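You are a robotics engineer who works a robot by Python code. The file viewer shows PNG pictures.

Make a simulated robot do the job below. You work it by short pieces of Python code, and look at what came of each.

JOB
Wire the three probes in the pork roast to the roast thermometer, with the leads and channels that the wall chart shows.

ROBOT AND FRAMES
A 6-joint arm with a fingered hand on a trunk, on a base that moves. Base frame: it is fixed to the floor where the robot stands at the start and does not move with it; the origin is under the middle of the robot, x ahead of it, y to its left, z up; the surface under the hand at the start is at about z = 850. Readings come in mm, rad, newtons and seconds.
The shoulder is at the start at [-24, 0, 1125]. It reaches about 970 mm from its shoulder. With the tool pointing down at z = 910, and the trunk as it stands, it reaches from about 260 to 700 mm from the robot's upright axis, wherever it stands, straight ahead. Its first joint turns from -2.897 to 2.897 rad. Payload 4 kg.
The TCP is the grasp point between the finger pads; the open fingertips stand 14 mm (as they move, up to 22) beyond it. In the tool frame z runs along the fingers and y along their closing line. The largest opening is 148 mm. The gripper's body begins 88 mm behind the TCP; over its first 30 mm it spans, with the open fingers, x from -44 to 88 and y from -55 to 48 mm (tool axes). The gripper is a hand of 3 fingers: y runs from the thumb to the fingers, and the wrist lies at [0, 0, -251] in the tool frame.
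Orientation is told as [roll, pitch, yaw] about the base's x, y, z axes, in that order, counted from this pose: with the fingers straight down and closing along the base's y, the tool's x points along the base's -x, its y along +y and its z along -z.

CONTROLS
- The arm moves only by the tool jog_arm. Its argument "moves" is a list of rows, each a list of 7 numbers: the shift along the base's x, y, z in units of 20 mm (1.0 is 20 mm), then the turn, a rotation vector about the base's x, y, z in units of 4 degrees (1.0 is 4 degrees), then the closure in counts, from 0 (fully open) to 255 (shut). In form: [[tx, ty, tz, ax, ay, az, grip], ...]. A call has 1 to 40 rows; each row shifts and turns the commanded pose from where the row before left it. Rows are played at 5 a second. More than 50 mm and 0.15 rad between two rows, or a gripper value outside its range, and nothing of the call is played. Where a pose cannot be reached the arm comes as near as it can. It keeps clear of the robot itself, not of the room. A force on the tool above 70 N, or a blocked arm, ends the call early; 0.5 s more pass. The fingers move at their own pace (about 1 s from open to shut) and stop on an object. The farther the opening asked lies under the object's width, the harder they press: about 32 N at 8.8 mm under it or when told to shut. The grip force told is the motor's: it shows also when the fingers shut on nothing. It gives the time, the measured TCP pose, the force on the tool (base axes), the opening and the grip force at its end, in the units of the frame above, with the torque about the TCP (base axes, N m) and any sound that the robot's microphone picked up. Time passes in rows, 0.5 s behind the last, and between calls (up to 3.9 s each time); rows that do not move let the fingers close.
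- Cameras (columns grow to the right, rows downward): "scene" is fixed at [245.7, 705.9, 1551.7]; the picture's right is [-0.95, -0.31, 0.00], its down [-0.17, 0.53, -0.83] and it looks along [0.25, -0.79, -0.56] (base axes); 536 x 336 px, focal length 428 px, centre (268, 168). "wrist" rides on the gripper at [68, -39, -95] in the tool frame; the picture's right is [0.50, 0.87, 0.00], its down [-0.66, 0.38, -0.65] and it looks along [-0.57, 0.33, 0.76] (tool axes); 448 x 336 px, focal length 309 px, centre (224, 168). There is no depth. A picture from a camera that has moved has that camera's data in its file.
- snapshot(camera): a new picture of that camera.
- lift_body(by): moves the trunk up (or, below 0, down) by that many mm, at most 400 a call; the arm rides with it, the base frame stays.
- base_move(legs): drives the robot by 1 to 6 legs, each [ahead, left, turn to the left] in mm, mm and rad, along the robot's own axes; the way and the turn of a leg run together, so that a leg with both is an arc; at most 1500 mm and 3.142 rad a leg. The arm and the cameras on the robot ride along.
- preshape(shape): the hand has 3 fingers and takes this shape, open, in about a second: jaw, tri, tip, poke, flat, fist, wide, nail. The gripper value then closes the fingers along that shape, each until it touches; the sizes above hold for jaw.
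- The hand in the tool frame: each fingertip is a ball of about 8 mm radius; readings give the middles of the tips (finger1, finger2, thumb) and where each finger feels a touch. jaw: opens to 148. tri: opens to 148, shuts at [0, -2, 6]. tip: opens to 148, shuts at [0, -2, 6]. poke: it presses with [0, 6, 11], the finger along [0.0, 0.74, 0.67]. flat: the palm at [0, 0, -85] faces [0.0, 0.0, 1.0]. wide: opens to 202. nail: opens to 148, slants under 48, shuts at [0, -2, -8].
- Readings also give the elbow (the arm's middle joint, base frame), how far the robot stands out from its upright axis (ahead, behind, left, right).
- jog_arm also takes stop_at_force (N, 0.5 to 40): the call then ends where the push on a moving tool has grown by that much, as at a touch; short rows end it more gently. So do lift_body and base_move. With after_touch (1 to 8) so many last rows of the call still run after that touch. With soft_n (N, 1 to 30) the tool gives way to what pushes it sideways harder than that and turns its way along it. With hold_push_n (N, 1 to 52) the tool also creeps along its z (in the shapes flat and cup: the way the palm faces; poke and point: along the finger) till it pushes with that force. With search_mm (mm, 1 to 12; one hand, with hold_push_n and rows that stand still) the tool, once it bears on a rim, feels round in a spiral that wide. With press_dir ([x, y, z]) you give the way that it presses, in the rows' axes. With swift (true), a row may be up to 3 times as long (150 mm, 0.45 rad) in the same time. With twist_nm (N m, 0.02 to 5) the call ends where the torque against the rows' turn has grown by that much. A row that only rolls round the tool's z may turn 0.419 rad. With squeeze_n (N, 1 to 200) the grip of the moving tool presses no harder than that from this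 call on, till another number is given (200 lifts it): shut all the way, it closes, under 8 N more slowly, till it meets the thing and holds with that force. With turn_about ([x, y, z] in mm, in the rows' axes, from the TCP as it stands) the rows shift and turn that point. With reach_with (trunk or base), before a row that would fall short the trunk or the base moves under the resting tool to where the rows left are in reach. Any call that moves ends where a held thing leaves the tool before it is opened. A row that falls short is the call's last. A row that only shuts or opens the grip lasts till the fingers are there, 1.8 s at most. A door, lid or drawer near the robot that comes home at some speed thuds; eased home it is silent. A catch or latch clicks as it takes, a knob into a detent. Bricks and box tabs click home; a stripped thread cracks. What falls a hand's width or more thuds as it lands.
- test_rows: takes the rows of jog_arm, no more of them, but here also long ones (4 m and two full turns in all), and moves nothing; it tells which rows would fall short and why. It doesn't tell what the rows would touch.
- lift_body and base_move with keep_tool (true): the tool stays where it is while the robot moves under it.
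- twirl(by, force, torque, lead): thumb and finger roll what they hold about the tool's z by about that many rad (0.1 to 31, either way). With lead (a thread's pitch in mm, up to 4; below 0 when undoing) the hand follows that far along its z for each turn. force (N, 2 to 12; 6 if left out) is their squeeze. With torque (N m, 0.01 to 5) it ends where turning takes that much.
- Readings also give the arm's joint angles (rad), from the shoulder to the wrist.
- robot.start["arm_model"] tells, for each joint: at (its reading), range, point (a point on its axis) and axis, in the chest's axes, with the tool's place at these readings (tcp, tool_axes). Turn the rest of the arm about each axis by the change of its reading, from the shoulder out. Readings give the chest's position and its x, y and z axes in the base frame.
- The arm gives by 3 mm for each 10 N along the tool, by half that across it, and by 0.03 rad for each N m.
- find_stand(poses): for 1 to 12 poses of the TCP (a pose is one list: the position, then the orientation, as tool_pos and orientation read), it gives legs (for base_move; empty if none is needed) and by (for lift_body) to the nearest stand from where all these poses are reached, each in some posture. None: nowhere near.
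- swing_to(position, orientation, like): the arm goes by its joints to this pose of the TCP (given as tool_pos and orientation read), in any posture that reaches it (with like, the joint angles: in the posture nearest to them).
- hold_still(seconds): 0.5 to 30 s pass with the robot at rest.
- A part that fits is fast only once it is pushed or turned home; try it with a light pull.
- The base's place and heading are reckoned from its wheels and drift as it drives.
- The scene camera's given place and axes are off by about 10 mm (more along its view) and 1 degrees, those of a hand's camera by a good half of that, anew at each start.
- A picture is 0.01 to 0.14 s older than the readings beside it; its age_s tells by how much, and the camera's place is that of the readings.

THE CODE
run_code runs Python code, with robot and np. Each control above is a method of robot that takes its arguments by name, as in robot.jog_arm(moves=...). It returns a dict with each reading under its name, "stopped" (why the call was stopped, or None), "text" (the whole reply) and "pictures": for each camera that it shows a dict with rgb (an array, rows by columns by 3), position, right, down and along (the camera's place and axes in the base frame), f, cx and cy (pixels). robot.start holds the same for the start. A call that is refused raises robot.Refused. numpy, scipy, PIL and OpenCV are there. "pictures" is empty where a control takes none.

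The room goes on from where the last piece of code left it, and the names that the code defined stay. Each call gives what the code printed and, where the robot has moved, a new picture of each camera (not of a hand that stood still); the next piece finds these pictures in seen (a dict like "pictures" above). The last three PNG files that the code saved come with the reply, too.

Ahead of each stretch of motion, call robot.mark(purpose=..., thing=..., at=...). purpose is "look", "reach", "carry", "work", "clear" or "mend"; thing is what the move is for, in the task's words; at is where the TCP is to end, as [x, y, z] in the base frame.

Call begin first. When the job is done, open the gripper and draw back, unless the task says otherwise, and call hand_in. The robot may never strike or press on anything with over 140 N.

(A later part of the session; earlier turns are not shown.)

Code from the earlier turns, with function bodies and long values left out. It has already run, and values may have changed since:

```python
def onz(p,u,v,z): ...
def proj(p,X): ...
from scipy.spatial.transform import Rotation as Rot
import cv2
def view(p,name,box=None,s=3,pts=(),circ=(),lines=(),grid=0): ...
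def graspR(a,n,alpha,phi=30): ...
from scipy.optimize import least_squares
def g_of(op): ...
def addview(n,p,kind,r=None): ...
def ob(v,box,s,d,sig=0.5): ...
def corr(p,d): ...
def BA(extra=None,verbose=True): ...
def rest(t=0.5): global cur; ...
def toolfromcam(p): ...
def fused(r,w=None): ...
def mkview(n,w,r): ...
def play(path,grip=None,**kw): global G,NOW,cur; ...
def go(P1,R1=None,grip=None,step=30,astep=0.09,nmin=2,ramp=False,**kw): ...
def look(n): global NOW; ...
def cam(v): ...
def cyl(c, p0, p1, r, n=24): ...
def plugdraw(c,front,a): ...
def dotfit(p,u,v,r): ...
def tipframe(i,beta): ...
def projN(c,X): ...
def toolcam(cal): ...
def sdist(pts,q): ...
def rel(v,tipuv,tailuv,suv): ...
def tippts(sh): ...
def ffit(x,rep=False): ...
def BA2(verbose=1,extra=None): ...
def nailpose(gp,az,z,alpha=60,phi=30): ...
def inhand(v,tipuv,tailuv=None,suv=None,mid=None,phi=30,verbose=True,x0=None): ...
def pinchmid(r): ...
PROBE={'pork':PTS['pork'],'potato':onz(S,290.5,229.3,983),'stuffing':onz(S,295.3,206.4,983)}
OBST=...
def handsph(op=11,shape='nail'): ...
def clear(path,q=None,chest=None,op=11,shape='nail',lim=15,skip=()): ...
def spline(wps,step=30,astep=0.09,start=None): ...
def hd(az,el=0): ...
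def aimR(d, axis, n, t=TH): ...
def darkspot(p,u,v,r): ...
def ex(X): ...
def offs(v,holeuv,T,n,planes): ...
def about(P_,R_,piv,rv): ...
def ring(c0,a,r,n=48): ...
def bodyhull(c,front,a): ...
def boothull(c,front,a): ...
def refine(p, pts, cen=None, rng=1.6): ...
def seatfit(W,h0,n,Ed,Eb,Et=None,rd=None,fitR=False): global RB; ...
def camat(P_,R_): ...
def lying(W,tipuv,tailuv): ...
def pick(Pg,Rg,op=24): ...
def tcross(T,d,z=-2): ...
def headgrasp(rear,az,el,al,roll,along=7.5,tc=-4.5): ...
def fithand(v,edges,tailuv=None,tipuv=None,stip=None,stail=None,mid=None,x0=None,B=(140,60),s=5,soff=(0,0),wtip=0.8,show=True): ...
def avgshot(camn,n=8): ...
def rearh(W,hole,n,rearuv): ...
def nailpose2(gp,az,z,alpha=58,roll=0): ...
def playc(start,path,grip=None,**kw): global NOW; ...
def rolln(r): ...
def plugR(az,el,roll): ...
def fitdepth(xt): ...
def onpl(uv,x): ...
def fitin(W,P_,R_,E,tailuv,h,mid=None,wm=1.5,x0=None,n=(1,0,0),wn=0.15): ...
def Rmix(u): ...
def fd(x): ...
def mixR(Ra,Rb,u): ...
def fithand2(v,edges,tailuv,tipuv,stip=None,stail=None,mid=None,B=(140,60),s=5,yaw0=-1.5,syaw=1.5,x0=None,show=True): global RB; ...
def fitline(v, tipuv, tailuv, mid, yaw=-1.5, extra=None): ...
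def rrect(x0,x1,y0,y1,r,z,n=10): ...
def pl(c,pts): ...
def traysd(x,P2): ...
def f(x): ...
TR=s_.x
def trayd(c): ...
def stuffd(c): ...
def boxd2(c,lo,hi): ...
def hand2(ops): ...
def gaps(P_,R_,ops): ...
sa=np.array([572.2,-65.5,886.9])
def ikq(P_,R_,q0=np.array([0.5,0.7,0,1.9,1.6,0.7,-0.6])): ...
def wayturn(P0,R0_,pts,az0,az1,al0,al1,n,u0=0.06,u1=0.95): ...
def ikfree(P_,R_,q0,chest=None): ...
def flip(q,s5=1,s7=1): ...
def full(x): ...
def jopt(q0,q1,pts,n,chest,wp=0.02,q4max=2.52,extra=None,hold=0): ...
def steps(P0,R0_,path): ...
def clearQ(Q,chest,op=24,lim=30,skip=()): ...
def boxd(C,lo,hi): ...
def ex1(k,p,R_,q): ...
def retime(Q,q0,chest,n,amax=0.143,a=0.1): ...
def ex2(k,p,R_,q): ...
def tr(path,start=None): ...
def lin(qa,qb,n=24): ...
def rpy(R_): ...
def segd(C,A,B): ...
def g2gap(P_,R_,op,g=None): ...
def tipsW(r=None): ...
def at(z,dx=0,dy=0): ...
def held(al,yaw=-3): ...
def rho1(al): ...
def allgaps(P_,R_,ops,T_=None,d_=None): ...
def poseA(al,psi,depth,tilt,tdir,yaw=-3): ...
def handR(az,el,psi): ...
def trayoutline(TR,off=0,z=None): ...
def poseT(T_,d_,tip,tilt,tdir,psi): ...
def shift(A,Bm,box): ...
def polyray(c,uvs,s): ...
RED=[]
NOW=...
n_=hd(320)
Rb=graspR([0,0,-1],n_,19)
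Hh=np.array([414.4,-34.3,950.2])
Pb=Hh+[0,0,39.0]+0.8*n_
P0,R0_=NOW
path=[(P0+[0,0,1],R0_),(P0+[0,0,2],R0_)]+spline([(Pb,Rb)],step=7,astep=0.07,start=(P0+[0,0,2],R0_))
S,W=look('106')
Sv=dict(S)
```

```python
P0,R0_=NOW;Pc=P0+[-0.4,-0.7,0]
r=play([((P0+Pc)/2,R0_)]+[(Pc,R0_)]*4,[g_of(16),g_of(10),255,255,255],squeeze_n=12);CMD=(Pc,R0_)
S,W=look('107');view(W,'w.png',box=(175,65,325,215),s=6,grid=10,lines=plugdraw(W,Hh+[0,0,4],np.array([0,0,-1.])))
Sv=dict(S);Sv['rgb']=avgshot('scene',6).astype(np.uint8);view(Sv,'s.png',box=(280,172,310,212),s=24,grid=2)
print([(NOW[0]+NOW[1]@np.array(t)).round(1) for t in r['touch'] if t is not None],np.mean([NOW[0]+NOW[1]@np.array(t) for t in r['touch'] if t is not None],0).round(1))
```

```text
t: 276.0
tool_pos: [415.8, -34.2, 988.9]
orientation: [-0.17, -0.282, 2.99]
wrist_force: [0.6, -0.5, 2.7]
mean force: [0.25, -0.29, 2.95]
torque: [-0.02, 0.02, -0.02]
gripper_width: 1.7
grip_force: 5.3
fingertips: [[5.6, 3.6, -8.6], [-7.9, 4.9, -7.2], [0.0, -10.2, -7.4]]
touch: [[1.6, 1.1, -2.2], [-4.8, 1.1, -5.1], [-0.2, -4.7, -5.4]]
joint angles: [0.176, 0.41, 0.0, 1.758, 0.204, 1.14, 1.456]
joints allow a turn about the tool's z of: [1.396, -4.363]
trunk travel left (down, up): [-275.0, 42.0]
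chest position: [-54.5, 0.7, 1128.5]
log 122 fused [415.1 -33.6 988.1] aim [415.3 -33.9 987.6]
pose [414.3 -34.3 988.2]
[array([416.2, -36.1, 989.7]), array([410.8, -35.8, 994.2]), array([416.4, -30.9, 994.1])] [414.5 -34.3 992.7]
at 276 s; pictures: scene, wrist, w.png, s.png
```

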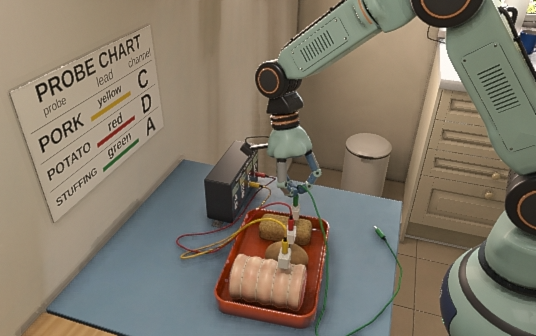

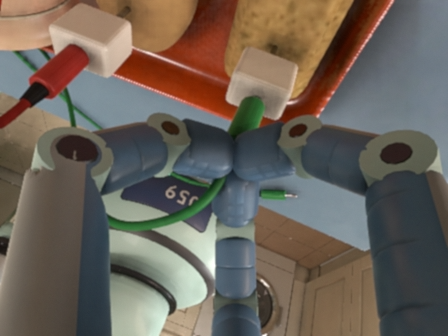

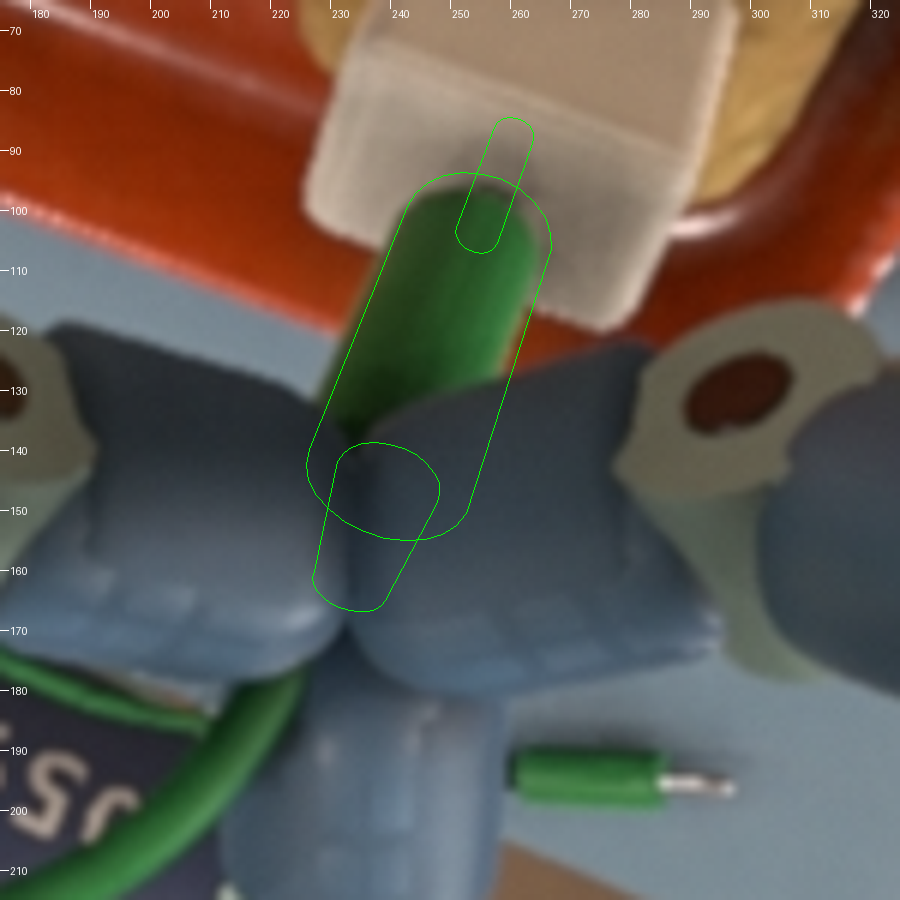

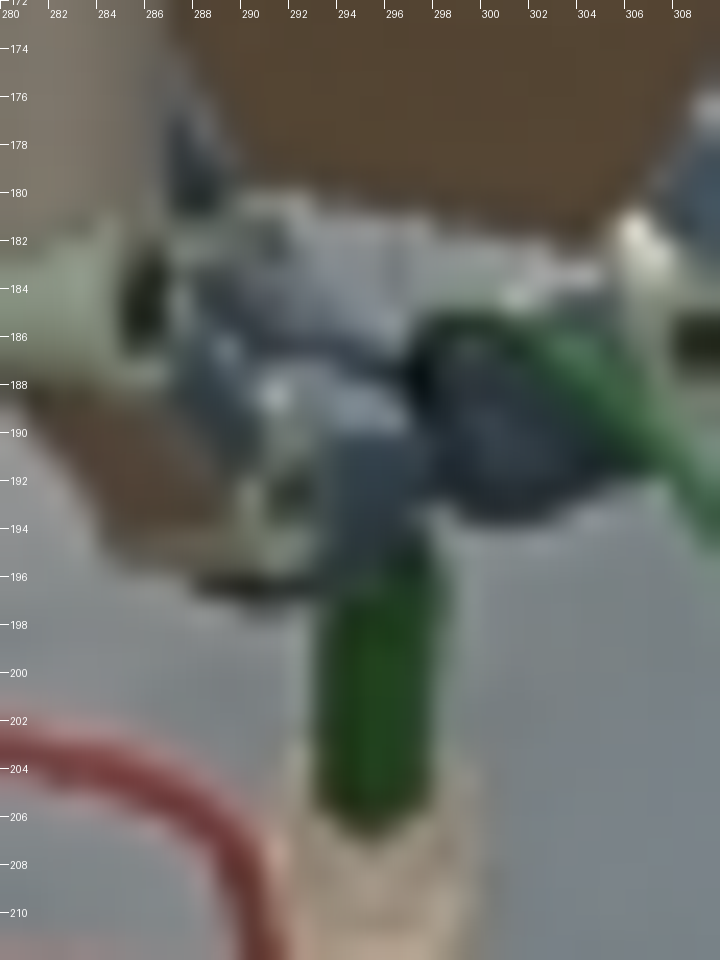

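```python
Pc,Rc=CMD
path=[(Pc+[0,0,-z]+n_*0.8*min(1,z/8),Rc) for z in np.arange(1.5,18.1,1.5)]
r=playc(CMD,path,255,squeeze_n=22,stop_at_force=22);CMD=path[-1]
S,W=look('108');view(W,'w.png',box=(175,65,325,215),s=6,grid=10,lines=plugdraw(W,Hh+[0,0,0],np.array([0,0,-1.])))
Sv=dict(S);Sv['rgb']=avgshot('scene',6).astype(np.uint8);view(Sv,'s.png',box=(280,172,310,212),s=24,grid=2)
```

```text
t: 279.1
tool_pos: [415.5, -37.0, 982.2]
orientation: [-0.17, -0.28, 2.99]
wrist_force: [-0.3, 0.4, 5.2]
torque: [0.01, -0.03, -0.02]
gripper_width: 1.6
grip_force: 21.1
fingertips: [[4.4, 2.9, -9.9], [-9.0, 5.0, -8.3], [0.0, -10.2, -7.4]]
touch: [[0.3, -0.5, -4.4], [-4.6, 0.8, -2.7], [-2.0, -5.6, -2.4]]
joint angles: [0.18, 0.422, 0.0, 1.756, 0.204, 1.127, 1.45]
joints allow a turn about the tool's z of: [1.571, -4.363]
trunk travel left (down, up): [-275.0, 42.0]
chest position: [-54.9, 0.8, 1128.4]
heard: snap
stopped in row 12: the force on the tool changed by as much as was asked; the commanded pose now lies on the row's line, as far along as the tool got
log 123 fused [415.7 -36.3 981.8] aim [415.9 -34.5 969.6]
pose [415.4 -36.5 981.8]
at 279 s; pictures: scene, wrist, w.png, s.png
```

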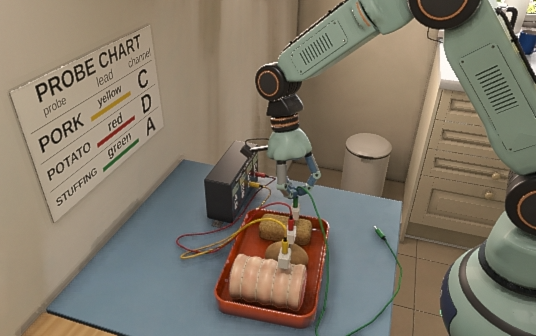

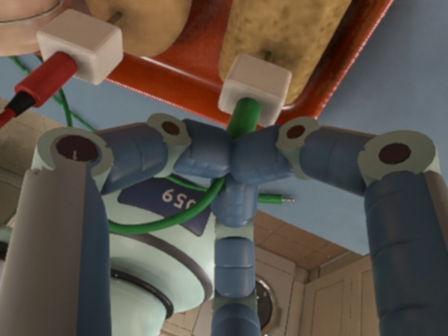

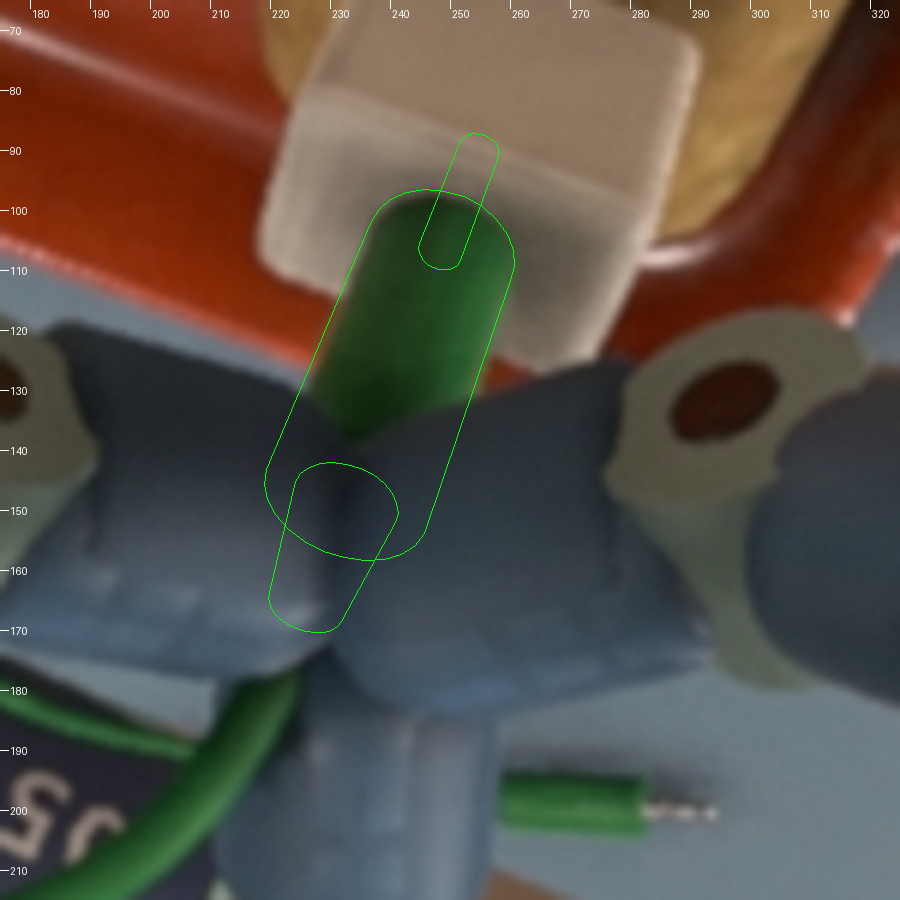

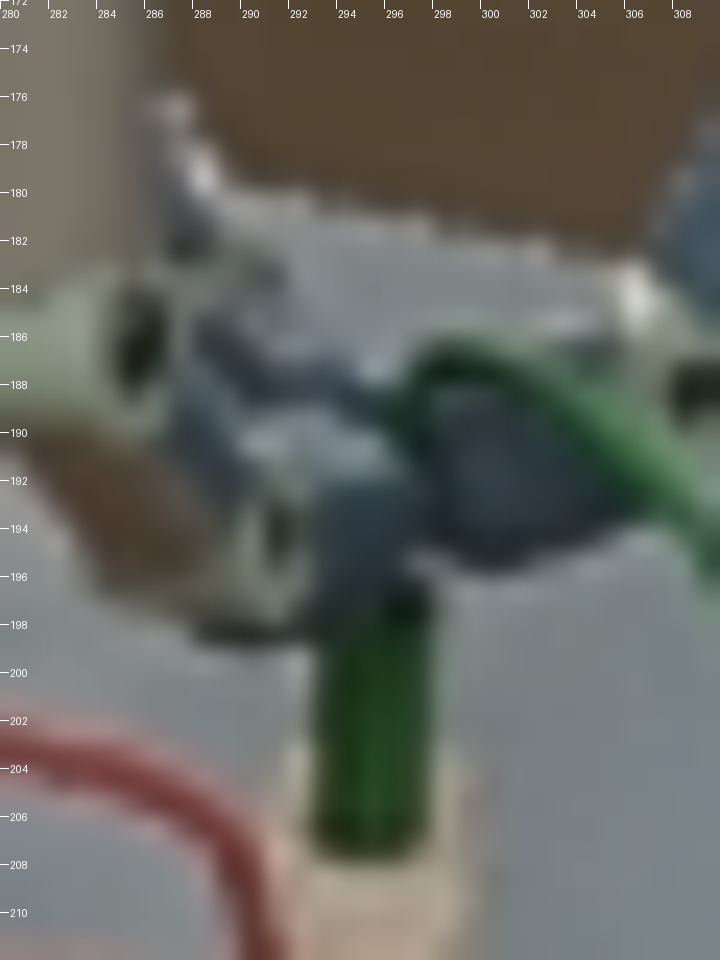

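```python
P0,R0_=NOW
r=play([(P0+[0,0,z],R0_) for z in (1.5,3,4.2,5.2,5.2,5.2)],255,squeeze_n=24)
print(r.get('mean force'))
P0,R0_=NOW
robot.mark(purpose='clear',thing='green lead',at=[float(x) for x in P0+[12,-6,48]])
r=play([(P0,R0_),(P0+[0,0,1],R0_),(P0+[1,-1,11],R0_),(P0+[4,-3,27],R0_),(P0+[9,-5,41],R0_),(P0+[12,-6,47],R0_)],g_of(24))
S,W=look('109');view(W,'w.png',s=2);view(S,'s.png',box=(190,130,420,336),s=5)
```

```text
t: 280.6
tool_pos: [417.4, -35.9, 985.0]
orientation: [-0.17, -0.282, 2.99]
wrist_force: [-0.1, -0.2, -0.4]
mean force: [0.2, 0.01, -0.33]
torque: [-0.02, 0.02, 0.0]
gripper_width: 0.0
grip_force: 24.3
fingertips: [[4.9, 4.4, -9.0], [-7.9, 4.7, -7.4], [0.2, -8.2, -6.3]]
touch: [[0.2, -0.1, -2.5], [-3.9, 1.9, -2.1], [-1.3, -4.4, -2.1]]
joint angles: [0.18, 0.419, 0.0, 1.756, 0.204, 1.133, 1.452]
joints allow a turn about the tool's z of: [1.571, -4.363]
trunk travel left (down, up): [-275.0, 42.0]
chest position: [-54.4, 0.8, 1128.5]
log 124 fused [416.5 -35.5 984.1] aim [415.4 -36.5 987. ]
[0.2, 0.01, -0.33]
t: 282.8
tool_pos: [430.5, -41.2, 1030.8]
orientation: [-0.17, -0.282, 2.99]
wrist_force: [0.5, -0.5, 1.0]
torque: [-0.03, 0.01, 0.04]
gripper_width: 24.7
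grip_force: 0.2
fingertips: [[18.4, 10.2, -8.5], [-18.0, 9.1, -8.7], [-0.5, -19.8, -8.3]]
joint angles: [0.187, 0.386, 0.0, 1.656, 0.192, 1.265, 1.473]
joints allow a turn about the tool's z of: [1.396, -4.363]
trunk travel left (down, up): [-275.0, 42.0]
chest position: [-54.6, 0.9, 1128.5]
log 125 fused [ 429.8  -40.6 1030.3] aim [ 428.5  -41.5 1031.1]
pose [ 429.1  -40.9 1030.3]
at 283 s; pictures: scene, wrist, w.png, s.png
```

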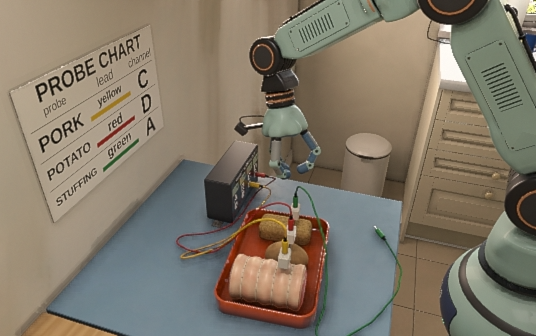

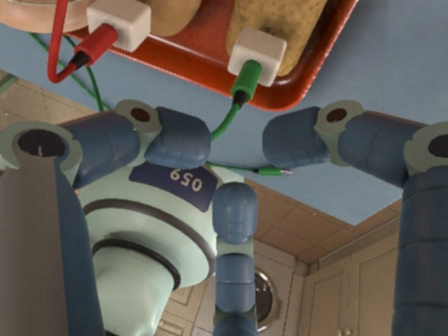

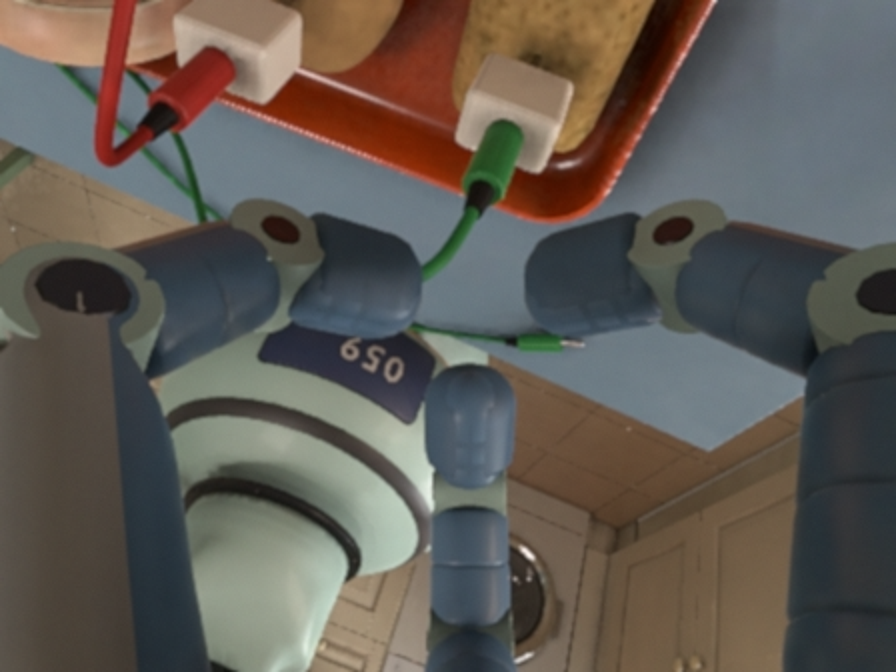

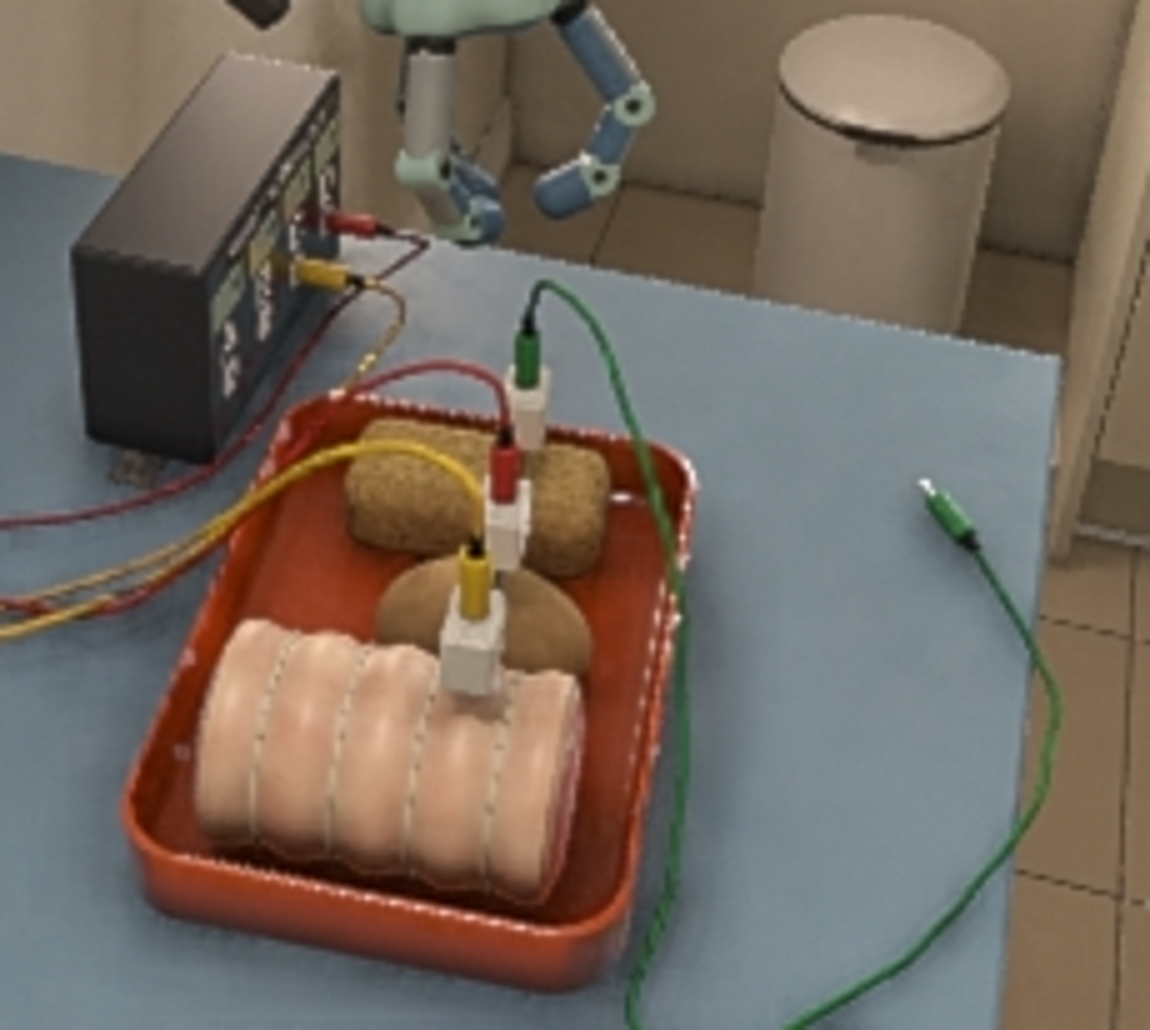

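```python
Rt=graspR(hd(-5),[0,0,1],110)
def sqd(C,TRx=None):
    TRx=TR if TRx is None else TRx
    x=TRx.copy();x[5]=0;sd=traysd(x,C[:,:2]);lat=np.where(sd>0,sd,np.maximum(-sd-5,0));return np.hypot(lat,np.maximum(C[:,2]-889,0))
def gaps3(P_,R_,ops,TRx=None):
    L=hand2(ops);C=np.array([P_+R_@c for _,c,_ in L]);r=np.array([x for _,_,x in L]);out={}
    RC=np.array(RED[3:]+[[545,85,880]])
    red=np.min([segd(C,a,b) for a,b in zip(RC,RC[1:])],0)-2
    for nm,dd in (('tray',sqd(C,TRx)),('stuff',stuffd(C)),('mat',C[:,2]-849.5),('thermo',boxd2(C,*OBST['thermo'])),('red',red),('plugS',boxd2(C,np.array([404,-50,919]),np.array([426,-18,1000])))):
        k=np.argmin(dd-r);out[nm]=(round(float((dd-r)[k]),1),L[k][0],C[k].round(0).astype(int).tolist())
    return {k:v for k,v in out.items() if v[0]<15}
for P_ in ([562,14,866],[556,14,866],[552,14,866],[562,14,930],[550,5,985]):
    print(P_,gaps3(np.array(P_,float),Rt,(8,8,8)))
Pt=np.array([560,15,866.])
path=spline([(np.array([490,-25,1030.]),mixR(NOW[1],Rt,0.45)),(np.array([548,8,985.]),Rt),(np.array([560,15,920.]),Rt),(Pt,Rt)],step=22,astep=0.08)
print(len(path));Q=clear(path,op=4,lim=0)
for p,R_ in path[::2]: print(p.round(0),gaps3(p,R_,(9,9,9)))
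print(tr(path))
```

```text
[562, 14, 866] {'tray': (9.4, 'f1k1.25', [552, -13, 892]), 'mat': (10.9, 'f0k1', [594, 11, 870]), 'thermo': (6.8, 'palm', [599, 11, 969])}
[556, 14, 866] {'tray': (3.5, 'f1k1.25', [546, -13, 892]), 'mat': (10.9, 'f0k1', [588, 11, 870]), 'thermo': (6.8, 'palm', [593, 11, 969])}
[552, 14, 866] {'tray': (-0.4, 'f1k1.25', [542, -13, 892]), 'mat': (10.9, 'f0k1', [584, 11, 870]), 'thermo': (6.8, 'palm', [589, 11, 969])}
[562, 14, 930] {}
[550, 5, 985] {}
17
clearance {}
ik err 0.0 max dq [0.03 0.06 0.   0.08 0.02 0.04 0.05] q end [-0.01  1.    0.    0.98  0.03  1.37  1.13] min|q6| 1.29 q5 0.03 0.18
[ 438.  -39. 1030.] {}
[ 461.  -34. 1030.] {}
[ 488.  -26. 1030.] {}
[ 517.  -11. 1020.] {}
[543.   5. 994.] {}
[555.  12. 960.] {}
[560.  15. 920.] {}
[560.  15. 889.] {'thermo': (10.4, 'f1k2.75', [567, -16, 966])}
[560.  15. 866.] {'tray': (6.9, 'f1k1.25', [549, -13, 892]), 'mat': (10.6, 'f0k1', [592, 12, 870]), 'thermo': (7.8, 'palm', [597, 12, 969])}
every row is in reach
at 283 s; pictures: scene, wrist
```

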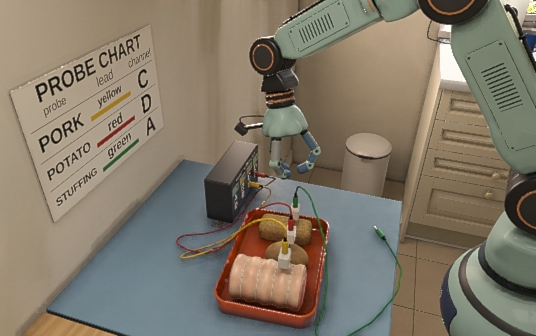

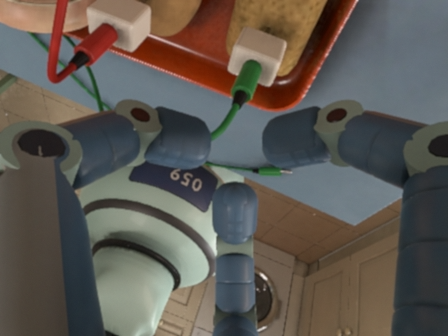

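```python
Pt=np.array([560,15,862.5])
path=spline([(np.array([490,-25,1030.]),mixR(NOW[1],Rt,0.45)),(np.array([548,8,985.]),Rt),(np.array([560,15,920.]),Rt),(Pt,Rt)],step=22,astep=0.08)
robot.mark(purpose='reach',thing='roasting tray, which blocks socket A',at=[float(x) for x in Pt])
g=[g_of(24)]*3+[255]*(len(path)-3)
r=play(path,g,squeeze_n=30);CMD=path[-1]
S,W=look('110');Sref=avgshot('scene',4);view(W,'w.png',s=2);view(S,'s.png',box=(170,130,400,336),s=5)
```

```text
t: 286.6
tool_pos: [559.5, 13.3, 862.1]
orientation: [-0.182, -0.299, -2.68]
wrist_force: [-0.9, -0.3, 0.3]
torque: [0.03, -0.02, 0.02]
gripper_width: 0.0
grip_force: 29.9
fingertips: [[5.0, 2.7, -7.9], [-6.3, 2.7, -8.3], [0.1, -6.0, -8.2]]
joint angles: [-0.009, 1.004, 0.0, 0.993, 0.035, 1.358, 1.134]
joints allow a turn about the tool's z of: [1.745, -4.014]
trunk travel left (down, up): [-275.0, 42.0]
chest position: [-54.5, 0.8, 1128.5]
log 126 fused [559.2  14.1 861.5] aim [560.   15.  862.5]
pose [559.   13.7 861.7]
at 287 s; pictures: scene, wrist, w.png, s.png
```

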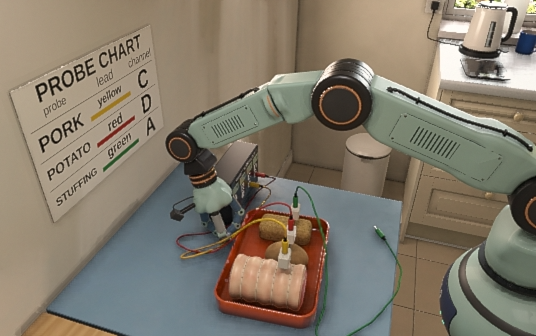

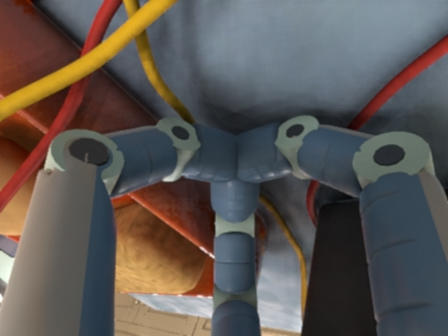

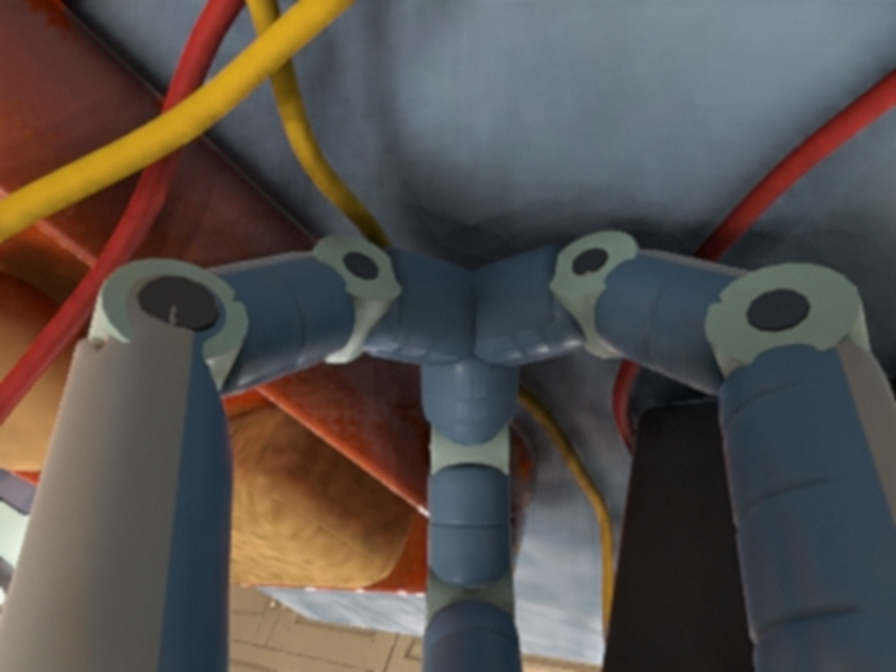

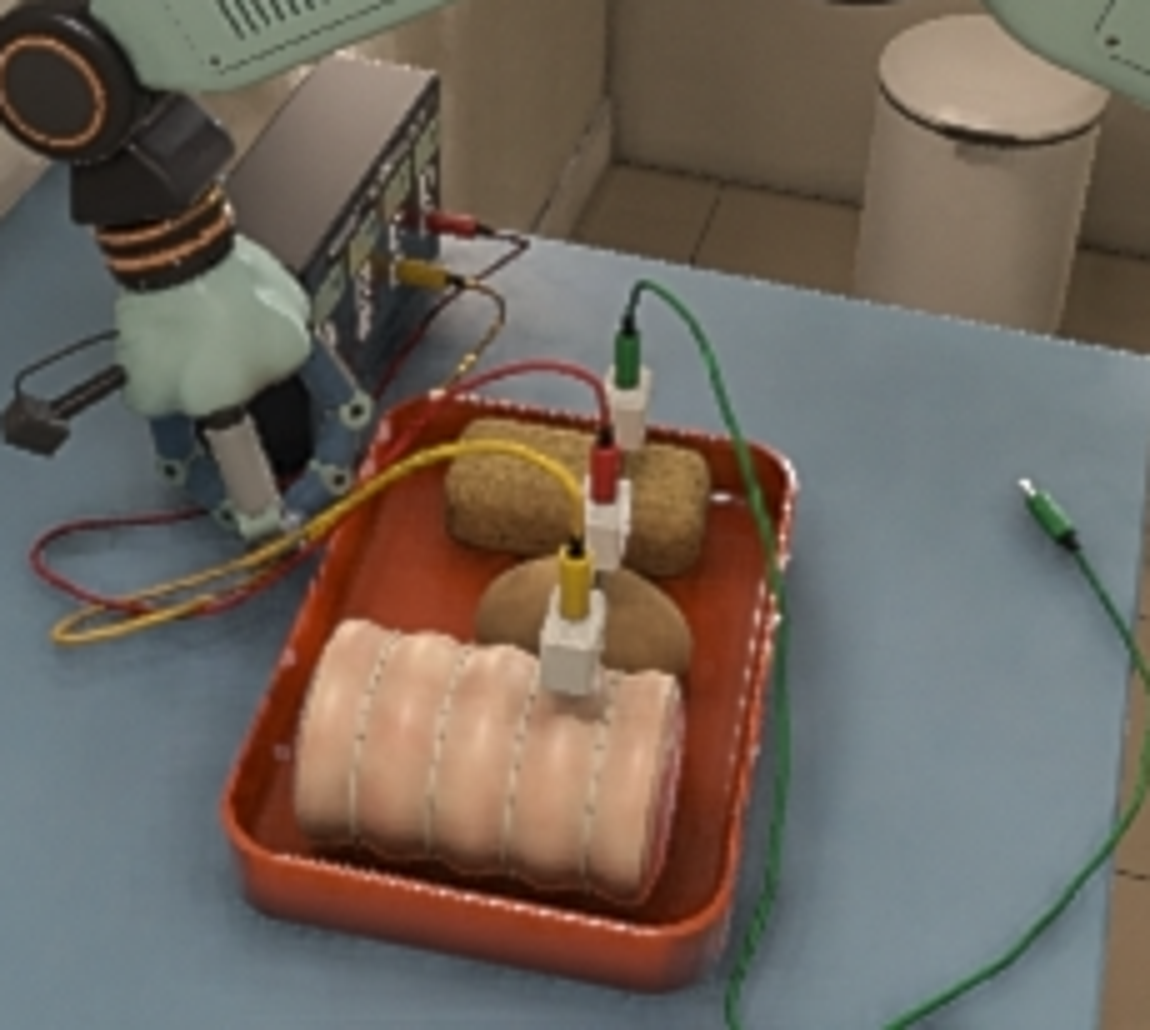

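```python
P0,R0_=NOW
robot.mark(purpose='work',thing='roasting tray, which blocks socket A',at=[float(x) for x in P0+[-30,0,0]])
path=[(P0+[-x,0,0],R0_) for x in np.arange(3,30.1,3)]
r=play(path,255,squeeze_n=32,stop_at_force=30)
S,W=look('111');Sn=avgshot('scene',4)
for nm,box in (('near-left',(208,285,250,322)),('near-right',(285,300,310,330)),('pork',(228,268,275,305)),('stuffing',(280,190,312,245))): print(nm,shift(Sref,Sn,box))
view(S,'s.png',box=(170,130,400,336),s=5)
```

```text
t: 289.0
tool_pos: [534.6, 14.2, 864.5]
orientation: [-0.181, -0.299, -2.669]
wrist_force: [11.3, -1.2, 0.2]
torque: [0.02, 0.31, 0.37]
gripper_width: 0.0
grip_force: 32.0
fingertips: [[5.0, 2.7, -7.9], [-4.8, 4.0, -8.1], [0.1, -6.0, -8.2]]
touch: [-, [-35.8, 15.0, -18.7], -]
joint angles: [-0.01, 0.918, 0.0, 1.164, 0.031, 1.274, 1.122]
joints allow a turn about the tool's z of: [1.745, -4.014]
trunk travel left (down, up): [-275.0, 42.0]
chest position: [-52.9, -0.2, 1129.4]
log 127 fused [534.4  13.7 865. ] aim [529.   13.7 861.7]
pose [533.6  13.5 864.7]
near-left (array([3.228, 0.405], dtype=float32), 0.924)
near-right (array([2.553, 3.349], dtype=float32), 0.956)
pork (array([3.224, 0.685], dtype=float32), 0.982)
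stuffing (array([6.922, 2.509], dtype=float32), 0.671)
at 289 s; pictures: scene, wrist, s.png
```

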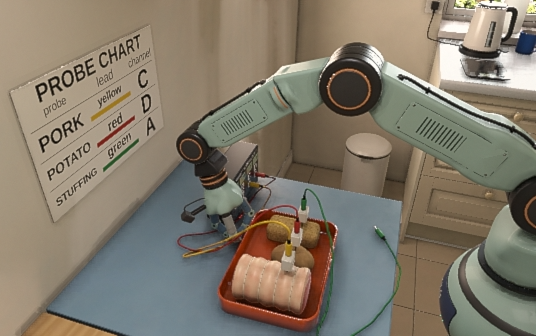

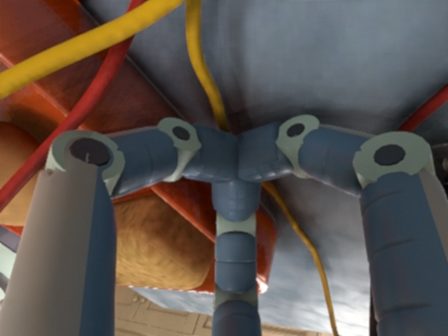

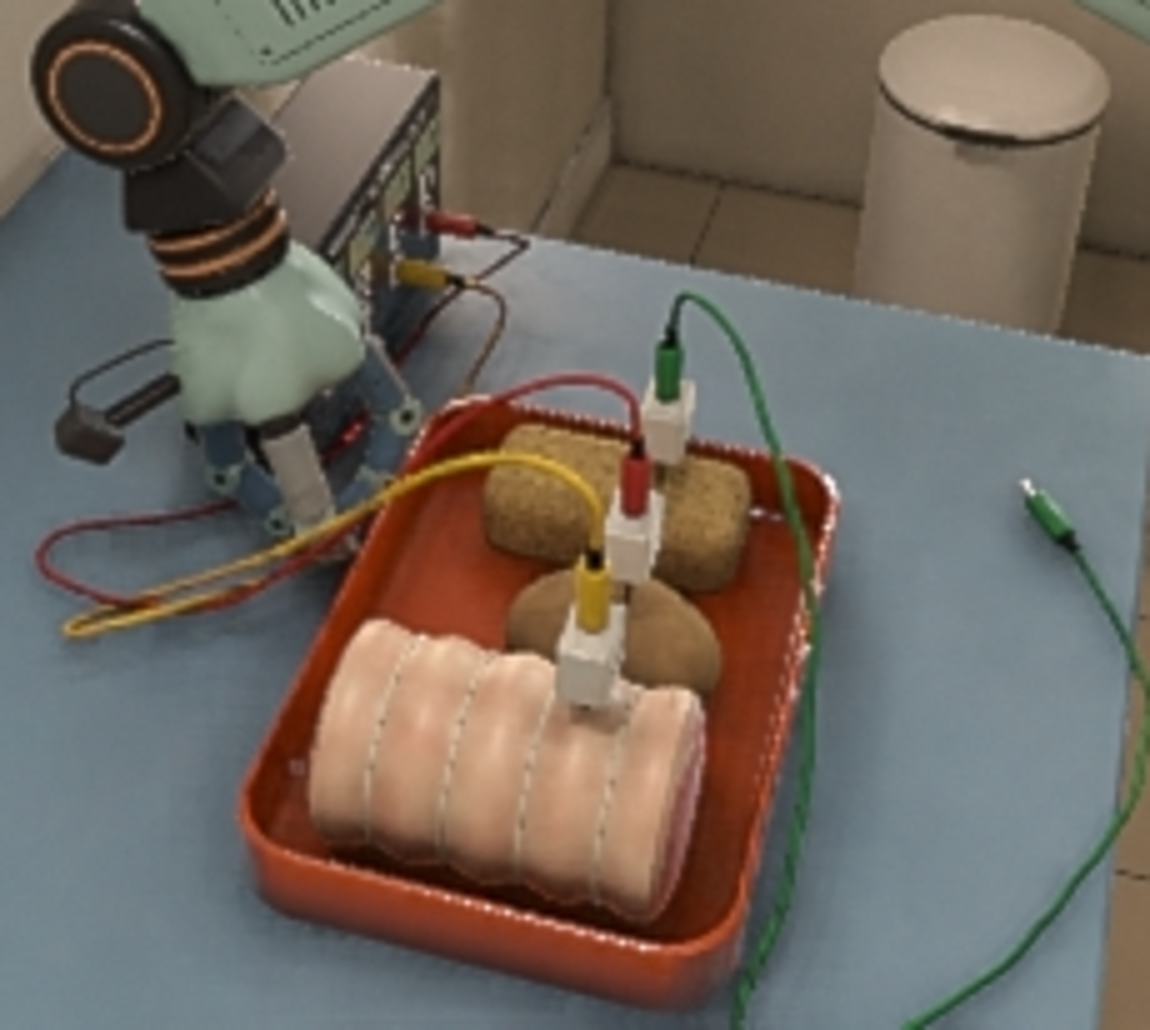

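```python
def track(A,Bm,uv,h=6,w=5,rng=24):
    u,v=int(round(uv[0])),int(round(uv[1]));s=6
    a=cv2.resize(A[v-h:v+h,u-w:u+w].astype(np.float32),None,fx=s,fy=s,interpolation=cv2.INTER_CUBIC)
    b=cv2.resize(Bm[v-h-6:v+h+12,u-w-4:u+w+rng].astype(np.float32),None,fx=s,fy=s,interpolation=cv2.INTER_CUBIC)
    m=cv2.matchTemplate(b,a,cv2.TM_CCOEFF_NORMED);j,i=np.unravel_index(np.argmax(m),m.shape);return np.array([i/s-4,j/s-6]),m.max()
def traymove(Sn):
    P=[];Qn=[]
    for nm,X in (('stuffing',np.array([414.4,-34.3,962.])),('potato',PROBE['potato']+[0,0,12]),('pork',PROBE['pork']+[0,0,8])):
        uv=proj(S,X);dd,c=track(Sref,Sn,uv,h=10,w=3);Y=onz(S,*(uv+dd),X[2]);P.append(X[:2]);Qn.append(Y[:2]);print(nm,dd.round(2),round(c,2),(Y-X).round(1))
    P=np.array(P);Qn=np.array(Qn)
    def f(x):
        c,s=np.cos(x[2]),np.sin(x[2]);return (((P-TR[:2])@np.array([[c,s],[-s,c]])+TR[:2]+x[:2])-Qn).ravel()
    s=least_squares(f,[0,0,0]);x=s.x;TRn=TR.copy();TRn[:2]+=x[:2];TRn[2]+=x[2];print('centre shift',x[:2].round(1),'turn',np.degrees(x[2]).round(1),'res',s.fun.round(1))
    def cor(T_):
        c,s=np.cos(T_[2]),np.sin(T_[2]);return np.array([[1,-1],[-1,-1],[-1,1],[1,1]])*T_[3:5]@np.array([[c,s],[-s,c]])+T_[:2]
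    print('corners',cor(TRn).round(1).tolist(),'moved',np.linalg.norm(cor(TRn)-cor(TR),axis=1).round(1));return TRn
TRn=traymove(Sn)
O=trayoutline(TRn);view(S,'s.png',box=(200,190,360,336),s=7,lines=[[tuple(proj(S,x)) for x in np.r_[O,O[:1]]]])
```

```text
stuffing [8.5 2.5] 0.97 [-20.1   2.3   0. ]
potato [6.17 2.5 ] 0.96 [-13.9   3.2   0. ]
pork [3.83 2.5 ] 0.98 [-8.4  3.8  0. ]
centre shift [-13.6   1.6] turn -3.7 res [ 0.2  0.1 -0.3 -0.1  0.2 -0. ]
corners [[515.1, -76.3], [315.4, -82.0], [307.0, 209.4], [506.7, 215.2]] moved [23.2 24.5  9.7  5.7]
at 289 s; pictures: s.png
```

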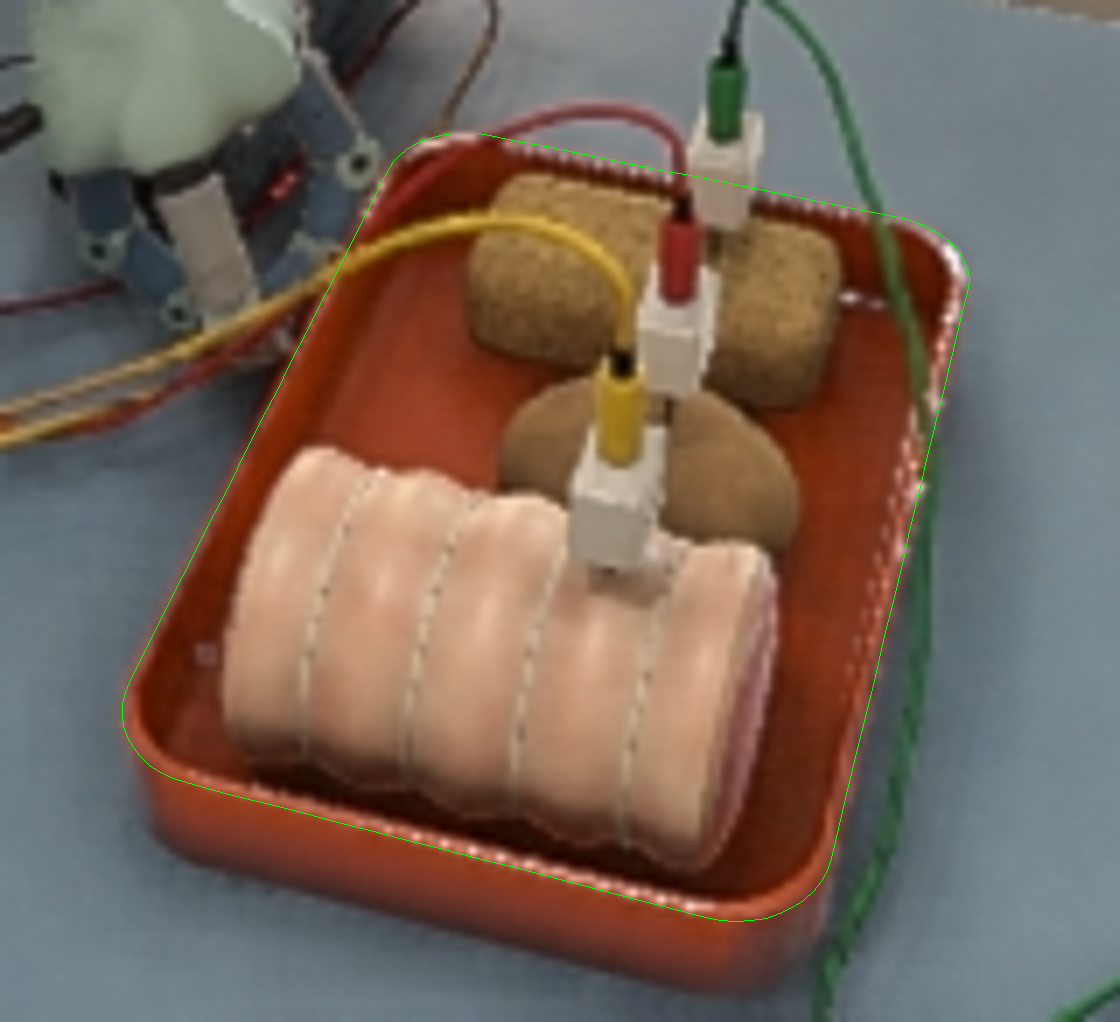

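```python
def stuffd2(c,TRx):
    dth=TRx[2]-TR[2];cs,sn=np.cos(-dth),np.sin(-dth);c=c.copy();c[:,:2]=(c[:,:2]-TRx[:2])@np.array([[cs,sn],[-sn,cs]])+TR[:2];return c
def gaps4(P_,R_,ops,TRx,lim=12):
    L=hand2(ops);C=np.array([P_+R_@c for _,c,_ in L]);r=np.array([x for _,_,x in L]);out={};C0=stuffd2(C,TRx)
    for nm,dd in (('tray',sqd(C,TRx)),('stuff',stuffd(C0)),('mat',C[:,2]-849.5),('thermo',boxd2(C,*OBST['thermo'])),('plugS',boxd2(C0,np.array([404,-50,919]),np.array([426,-18,1000]))),('plugC',boxd2(C,*OBST['plugC']))):
        k=np.argmin(dd-r);out[nm]=(round(float((dd-r)[k]),1),L[k][0])
    return {k:v for k,v in out.items() if v[0]<lim}
for sc_ in (1.5,1.7,1.85):
    TRx=TR+(TRn-TR)*sc_
    for lean,ps in ((19,15),(22,22),(26,25),(30,30)):
        Rb=graspR([1,0,0],rolln(-ps),lean);Pb=sa+[-40,0,0]+rolln(-ps)*(0.8+(lean-19)*0.12)
        print(sc_,lean,ps,'shut',gaps4(Pb,Rb,(8,9,9),TRx),'open',gaps4(Pb,Rb,(17,17,17),TRx))
```

```text
1.5 19 15 shut {'tray': (-10.6, 'f2k1.5'), 'stuff': (-19.2, 'f2k2.75'), 'mat': (8.8, 'f1k2'), 'plugS': (0.2, 'ring')} open {'tray': (-9.8, 'f2k1.5'), 'stuff': (-20.3, 'f2k2.75'), 'mat': (4.2, 'f1k2'), 'plugS': (0.2, 'ring')}
1.5 22 22 shut {'tray': (-6.5, 'f2k1.25'), 'stuff': (-13.1, 'f2k2.5'), 'mat': (7.1, 'f1k2'), 'plugS': (7.4, 'palm')} open {'tray': (-7.9, 'f2k1.25'), 'stuff': (-14.5, 'f2k2.5'), 'mat': (2.0, 'f1k2'), 'plugS': (7.4, 'palm')}
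1.5 26 25 shut {'tray': (-3.4, 'f2k1.25'), 'stuff': (-7.6, 'f2k2.5'), 'mat': (8.8, 'f1k2')} open {'tray': (-3.9, 'f2k1.25'), 'stuff': (-9.1, 'f2k2.5'), 'mat': (3.5, 'f1k2')}
1.5 30 30 shut {'tray': (0.9, 'f2k1.25'), 'stuff': (-0.1, 'f2k2.5'), 'mat': (9.0, 'f1k2')} open {'tray': (0.7, 'f2k1'), 'stuff': (-1.5, 'f2k2.5'), 'mat': (3.5, 'f1k2')}
1.7 19 15 shut {'tray': (-10.6, 'f2k1.5'), 'stuff': (-19.3, 'f2k2.75'), 'mat': (8.8, 'f1k2'), 'plugS': (-0.5, 'flange')} open {'tray': (-10.6, 'f2k1.5'), 'stuff': (-20.4, 'f2k2.75'), 'mat': (4.2, 'f1k2'), 'plugS': (-0.5, 'flange')}
1.7 22 22 shut {'tray': (-5.7, 'f2k1.5'), 'stuff': (-11.1, 'f2k2.75'), 'mat': (7.1, 'f1k2'), 'plugS': (8.6, 'flange')} open {'tray': (-6.5, 'f2k1.5'), 'stuff': (-12.0, 'f2k2.75'), 'mat': (2.0, 'f1k2'), 'plugS': (8.6, 'flange')}
1.7 26 25 shut {'tray': (-1.5, 'f2k1.5'), 'stuff': (-5.2, 'f2k2.5'), 'mat': (8.8, 'f1k2')} open {'tray': (-2.8, 'f2k1.25'), 'stuff': (-6.6, 'f2k2.5'), 'mat': (3.5, 'f1k2')}
1.7 30 30 shut {'tray': (1.6, 'f1k1.25'), 'stuff': (1.6, 'f2k2.5'), 'mat': (9.0, 'f1k2')} open {'tray': (1.8, 'f2k1.25'), 'stuff': (0.2, 'f2k2.5'), 'mat': (3.5, 'f1k2')}
1.85 19 15 shut {'tray': (-11.0, 'f2k1.75'), 'stuff': (-17.6, 'f2k2.75'), 'mat': (8.8, 'f1k2'), 'plugS': (-1.2, 'flange')} open {'tray': (-9.9, 'f2k1.75'), 'stuff': (-18.5, 'f2k2.75'), 'mat': (4.2, 'f1k2'), 'plugS': (-1.2, 'flange')}
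1.85 22 22 shut {'tray': (-5.3, 'f2k1.5'), 'stuff': (-10.5, 'f2k2.75'), 'mat': (7.1, 'f1k2'), 'plugS': (8.3, 'flange')} open {'tray': (-6.5, 'f2k1.5'), 'stuff': (-11.4, 'f2k2.75'), 'mat': (2.0, 'f1k2'), 'plugS': (8.3, 'flange')}
1.85 26 25 shut {'tray': (-1.3, 'f2k1.5'), 'stuff': (-3.1, 'f2k2.75'), 'mat': (8.8, 'f1k2')} open {'tray': (-1.8, 'f2k1.5'), 'stuff': (-4.4, 'f2k2.5'), 'mat': (3.5, 'f1k2')}
1.85 30 30 shut {'tray': (2.9, 'f1k1.5'), 'stuff': (3.3, 'f2k2.5'), 'mat': (9.0, 'f1k2')} open {'tray': (3.0, 'f2k1.25'), 'stuff': (1.9, 'f2k2.5'), 'mat': (3.5, 'f1k2')}
at 289 s; pictures: none, as the robot has not moved
```

```python
def pushpose(lean,ps,chi,back):
    n=rolln(-ps);Rb=graspR([1,0,0],n,lean)@Rot.from_rotvec([0,0,np.radians(chi)]).as_matrix()
    c=np.array([0,0,-5.5]);return sa+[-back-5,0,0]-Rb@c,Rb
for sc_ in (1.8,):
    TRx=TR+(TRn-TR)*sc_
    for lean in (22,26,30,34,38):
        best=[]
        for ps in range(0,66,5):
            for chi in range(-30,31,5):
                m=1e9
                for back,ops in ((41,(8,9,9)),(33,(7,9,9))):
                    g=gaps4(*pushpose(lean,ps,chi,back),ops,TRx,lim=50);m=min(m,min(v[0] for v in g.values()))
                best.append((m,ps,chi))
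        best.sort(reverse=True);print(lean,best[:4],[b for b in best if b[2]==0][:1],gaps4(*pushpose(lean,best[0][1],best[0][2],41),(17,17,17),TRx))
```

```text
22 [(-7.3, 20, 15), (-8.5, 25, 15), (-8.5, 25, 10), (-8.8, 20, 20)] [(-10.0, 30, 0)] {'tray': (-7.3, 'palm'), 'stuff': (-7.4, 'f2k2.75'), 'mat': (-6.2, 'f1k2'), 'plugS': (5.2, 'flange')}
26 [(-3.3, 30, 5), (-4.1, 25, 10), (-4.3, 35, 0), (-4.7, 15, 15)] [(-4.3, 35, 0)] {'tray': (-3.2, 'palm'), 'stuff': (-3.4, 'f2k2.5'), 'mat': (-5.1, 'f1k2')}
30 [(-0.6, 40, -5), (-1.3, 45, -10), (-1.3, 25, 5), (-1.4, 35, 0)] [(-1.4, 35, 0)] {'tray': (0.2, 'f2k1.25'), 'stuff': (-2.0, 'f2k2.5'), 'mat': (-5.4, 'f1k2')}
34 [(0.5, 40, -5), (0.1, 45, -10), (-0.1, 30, 0), (-0.9, 35, 0)] [(-0.1, 30, 0)] {'tray': (1.4, 'f2k1.25'), 'stuff': (2.0, 'f2k2.5'), 'mat': (-3.1, 'f1k2')}
38 [(1.2, 45, -10), (1.0, 40, -5), (0.7, 30, 0), (0.3, 50, -15)] [(0.7, 30, 0)] {'tray': (1.1, 'f2k1'), 'stuff': (3.1, 'f2k2.25'), 'mat': (-3.1, 'f1k2')}
at 289 s; pictures: none, as the robot has not moved
```

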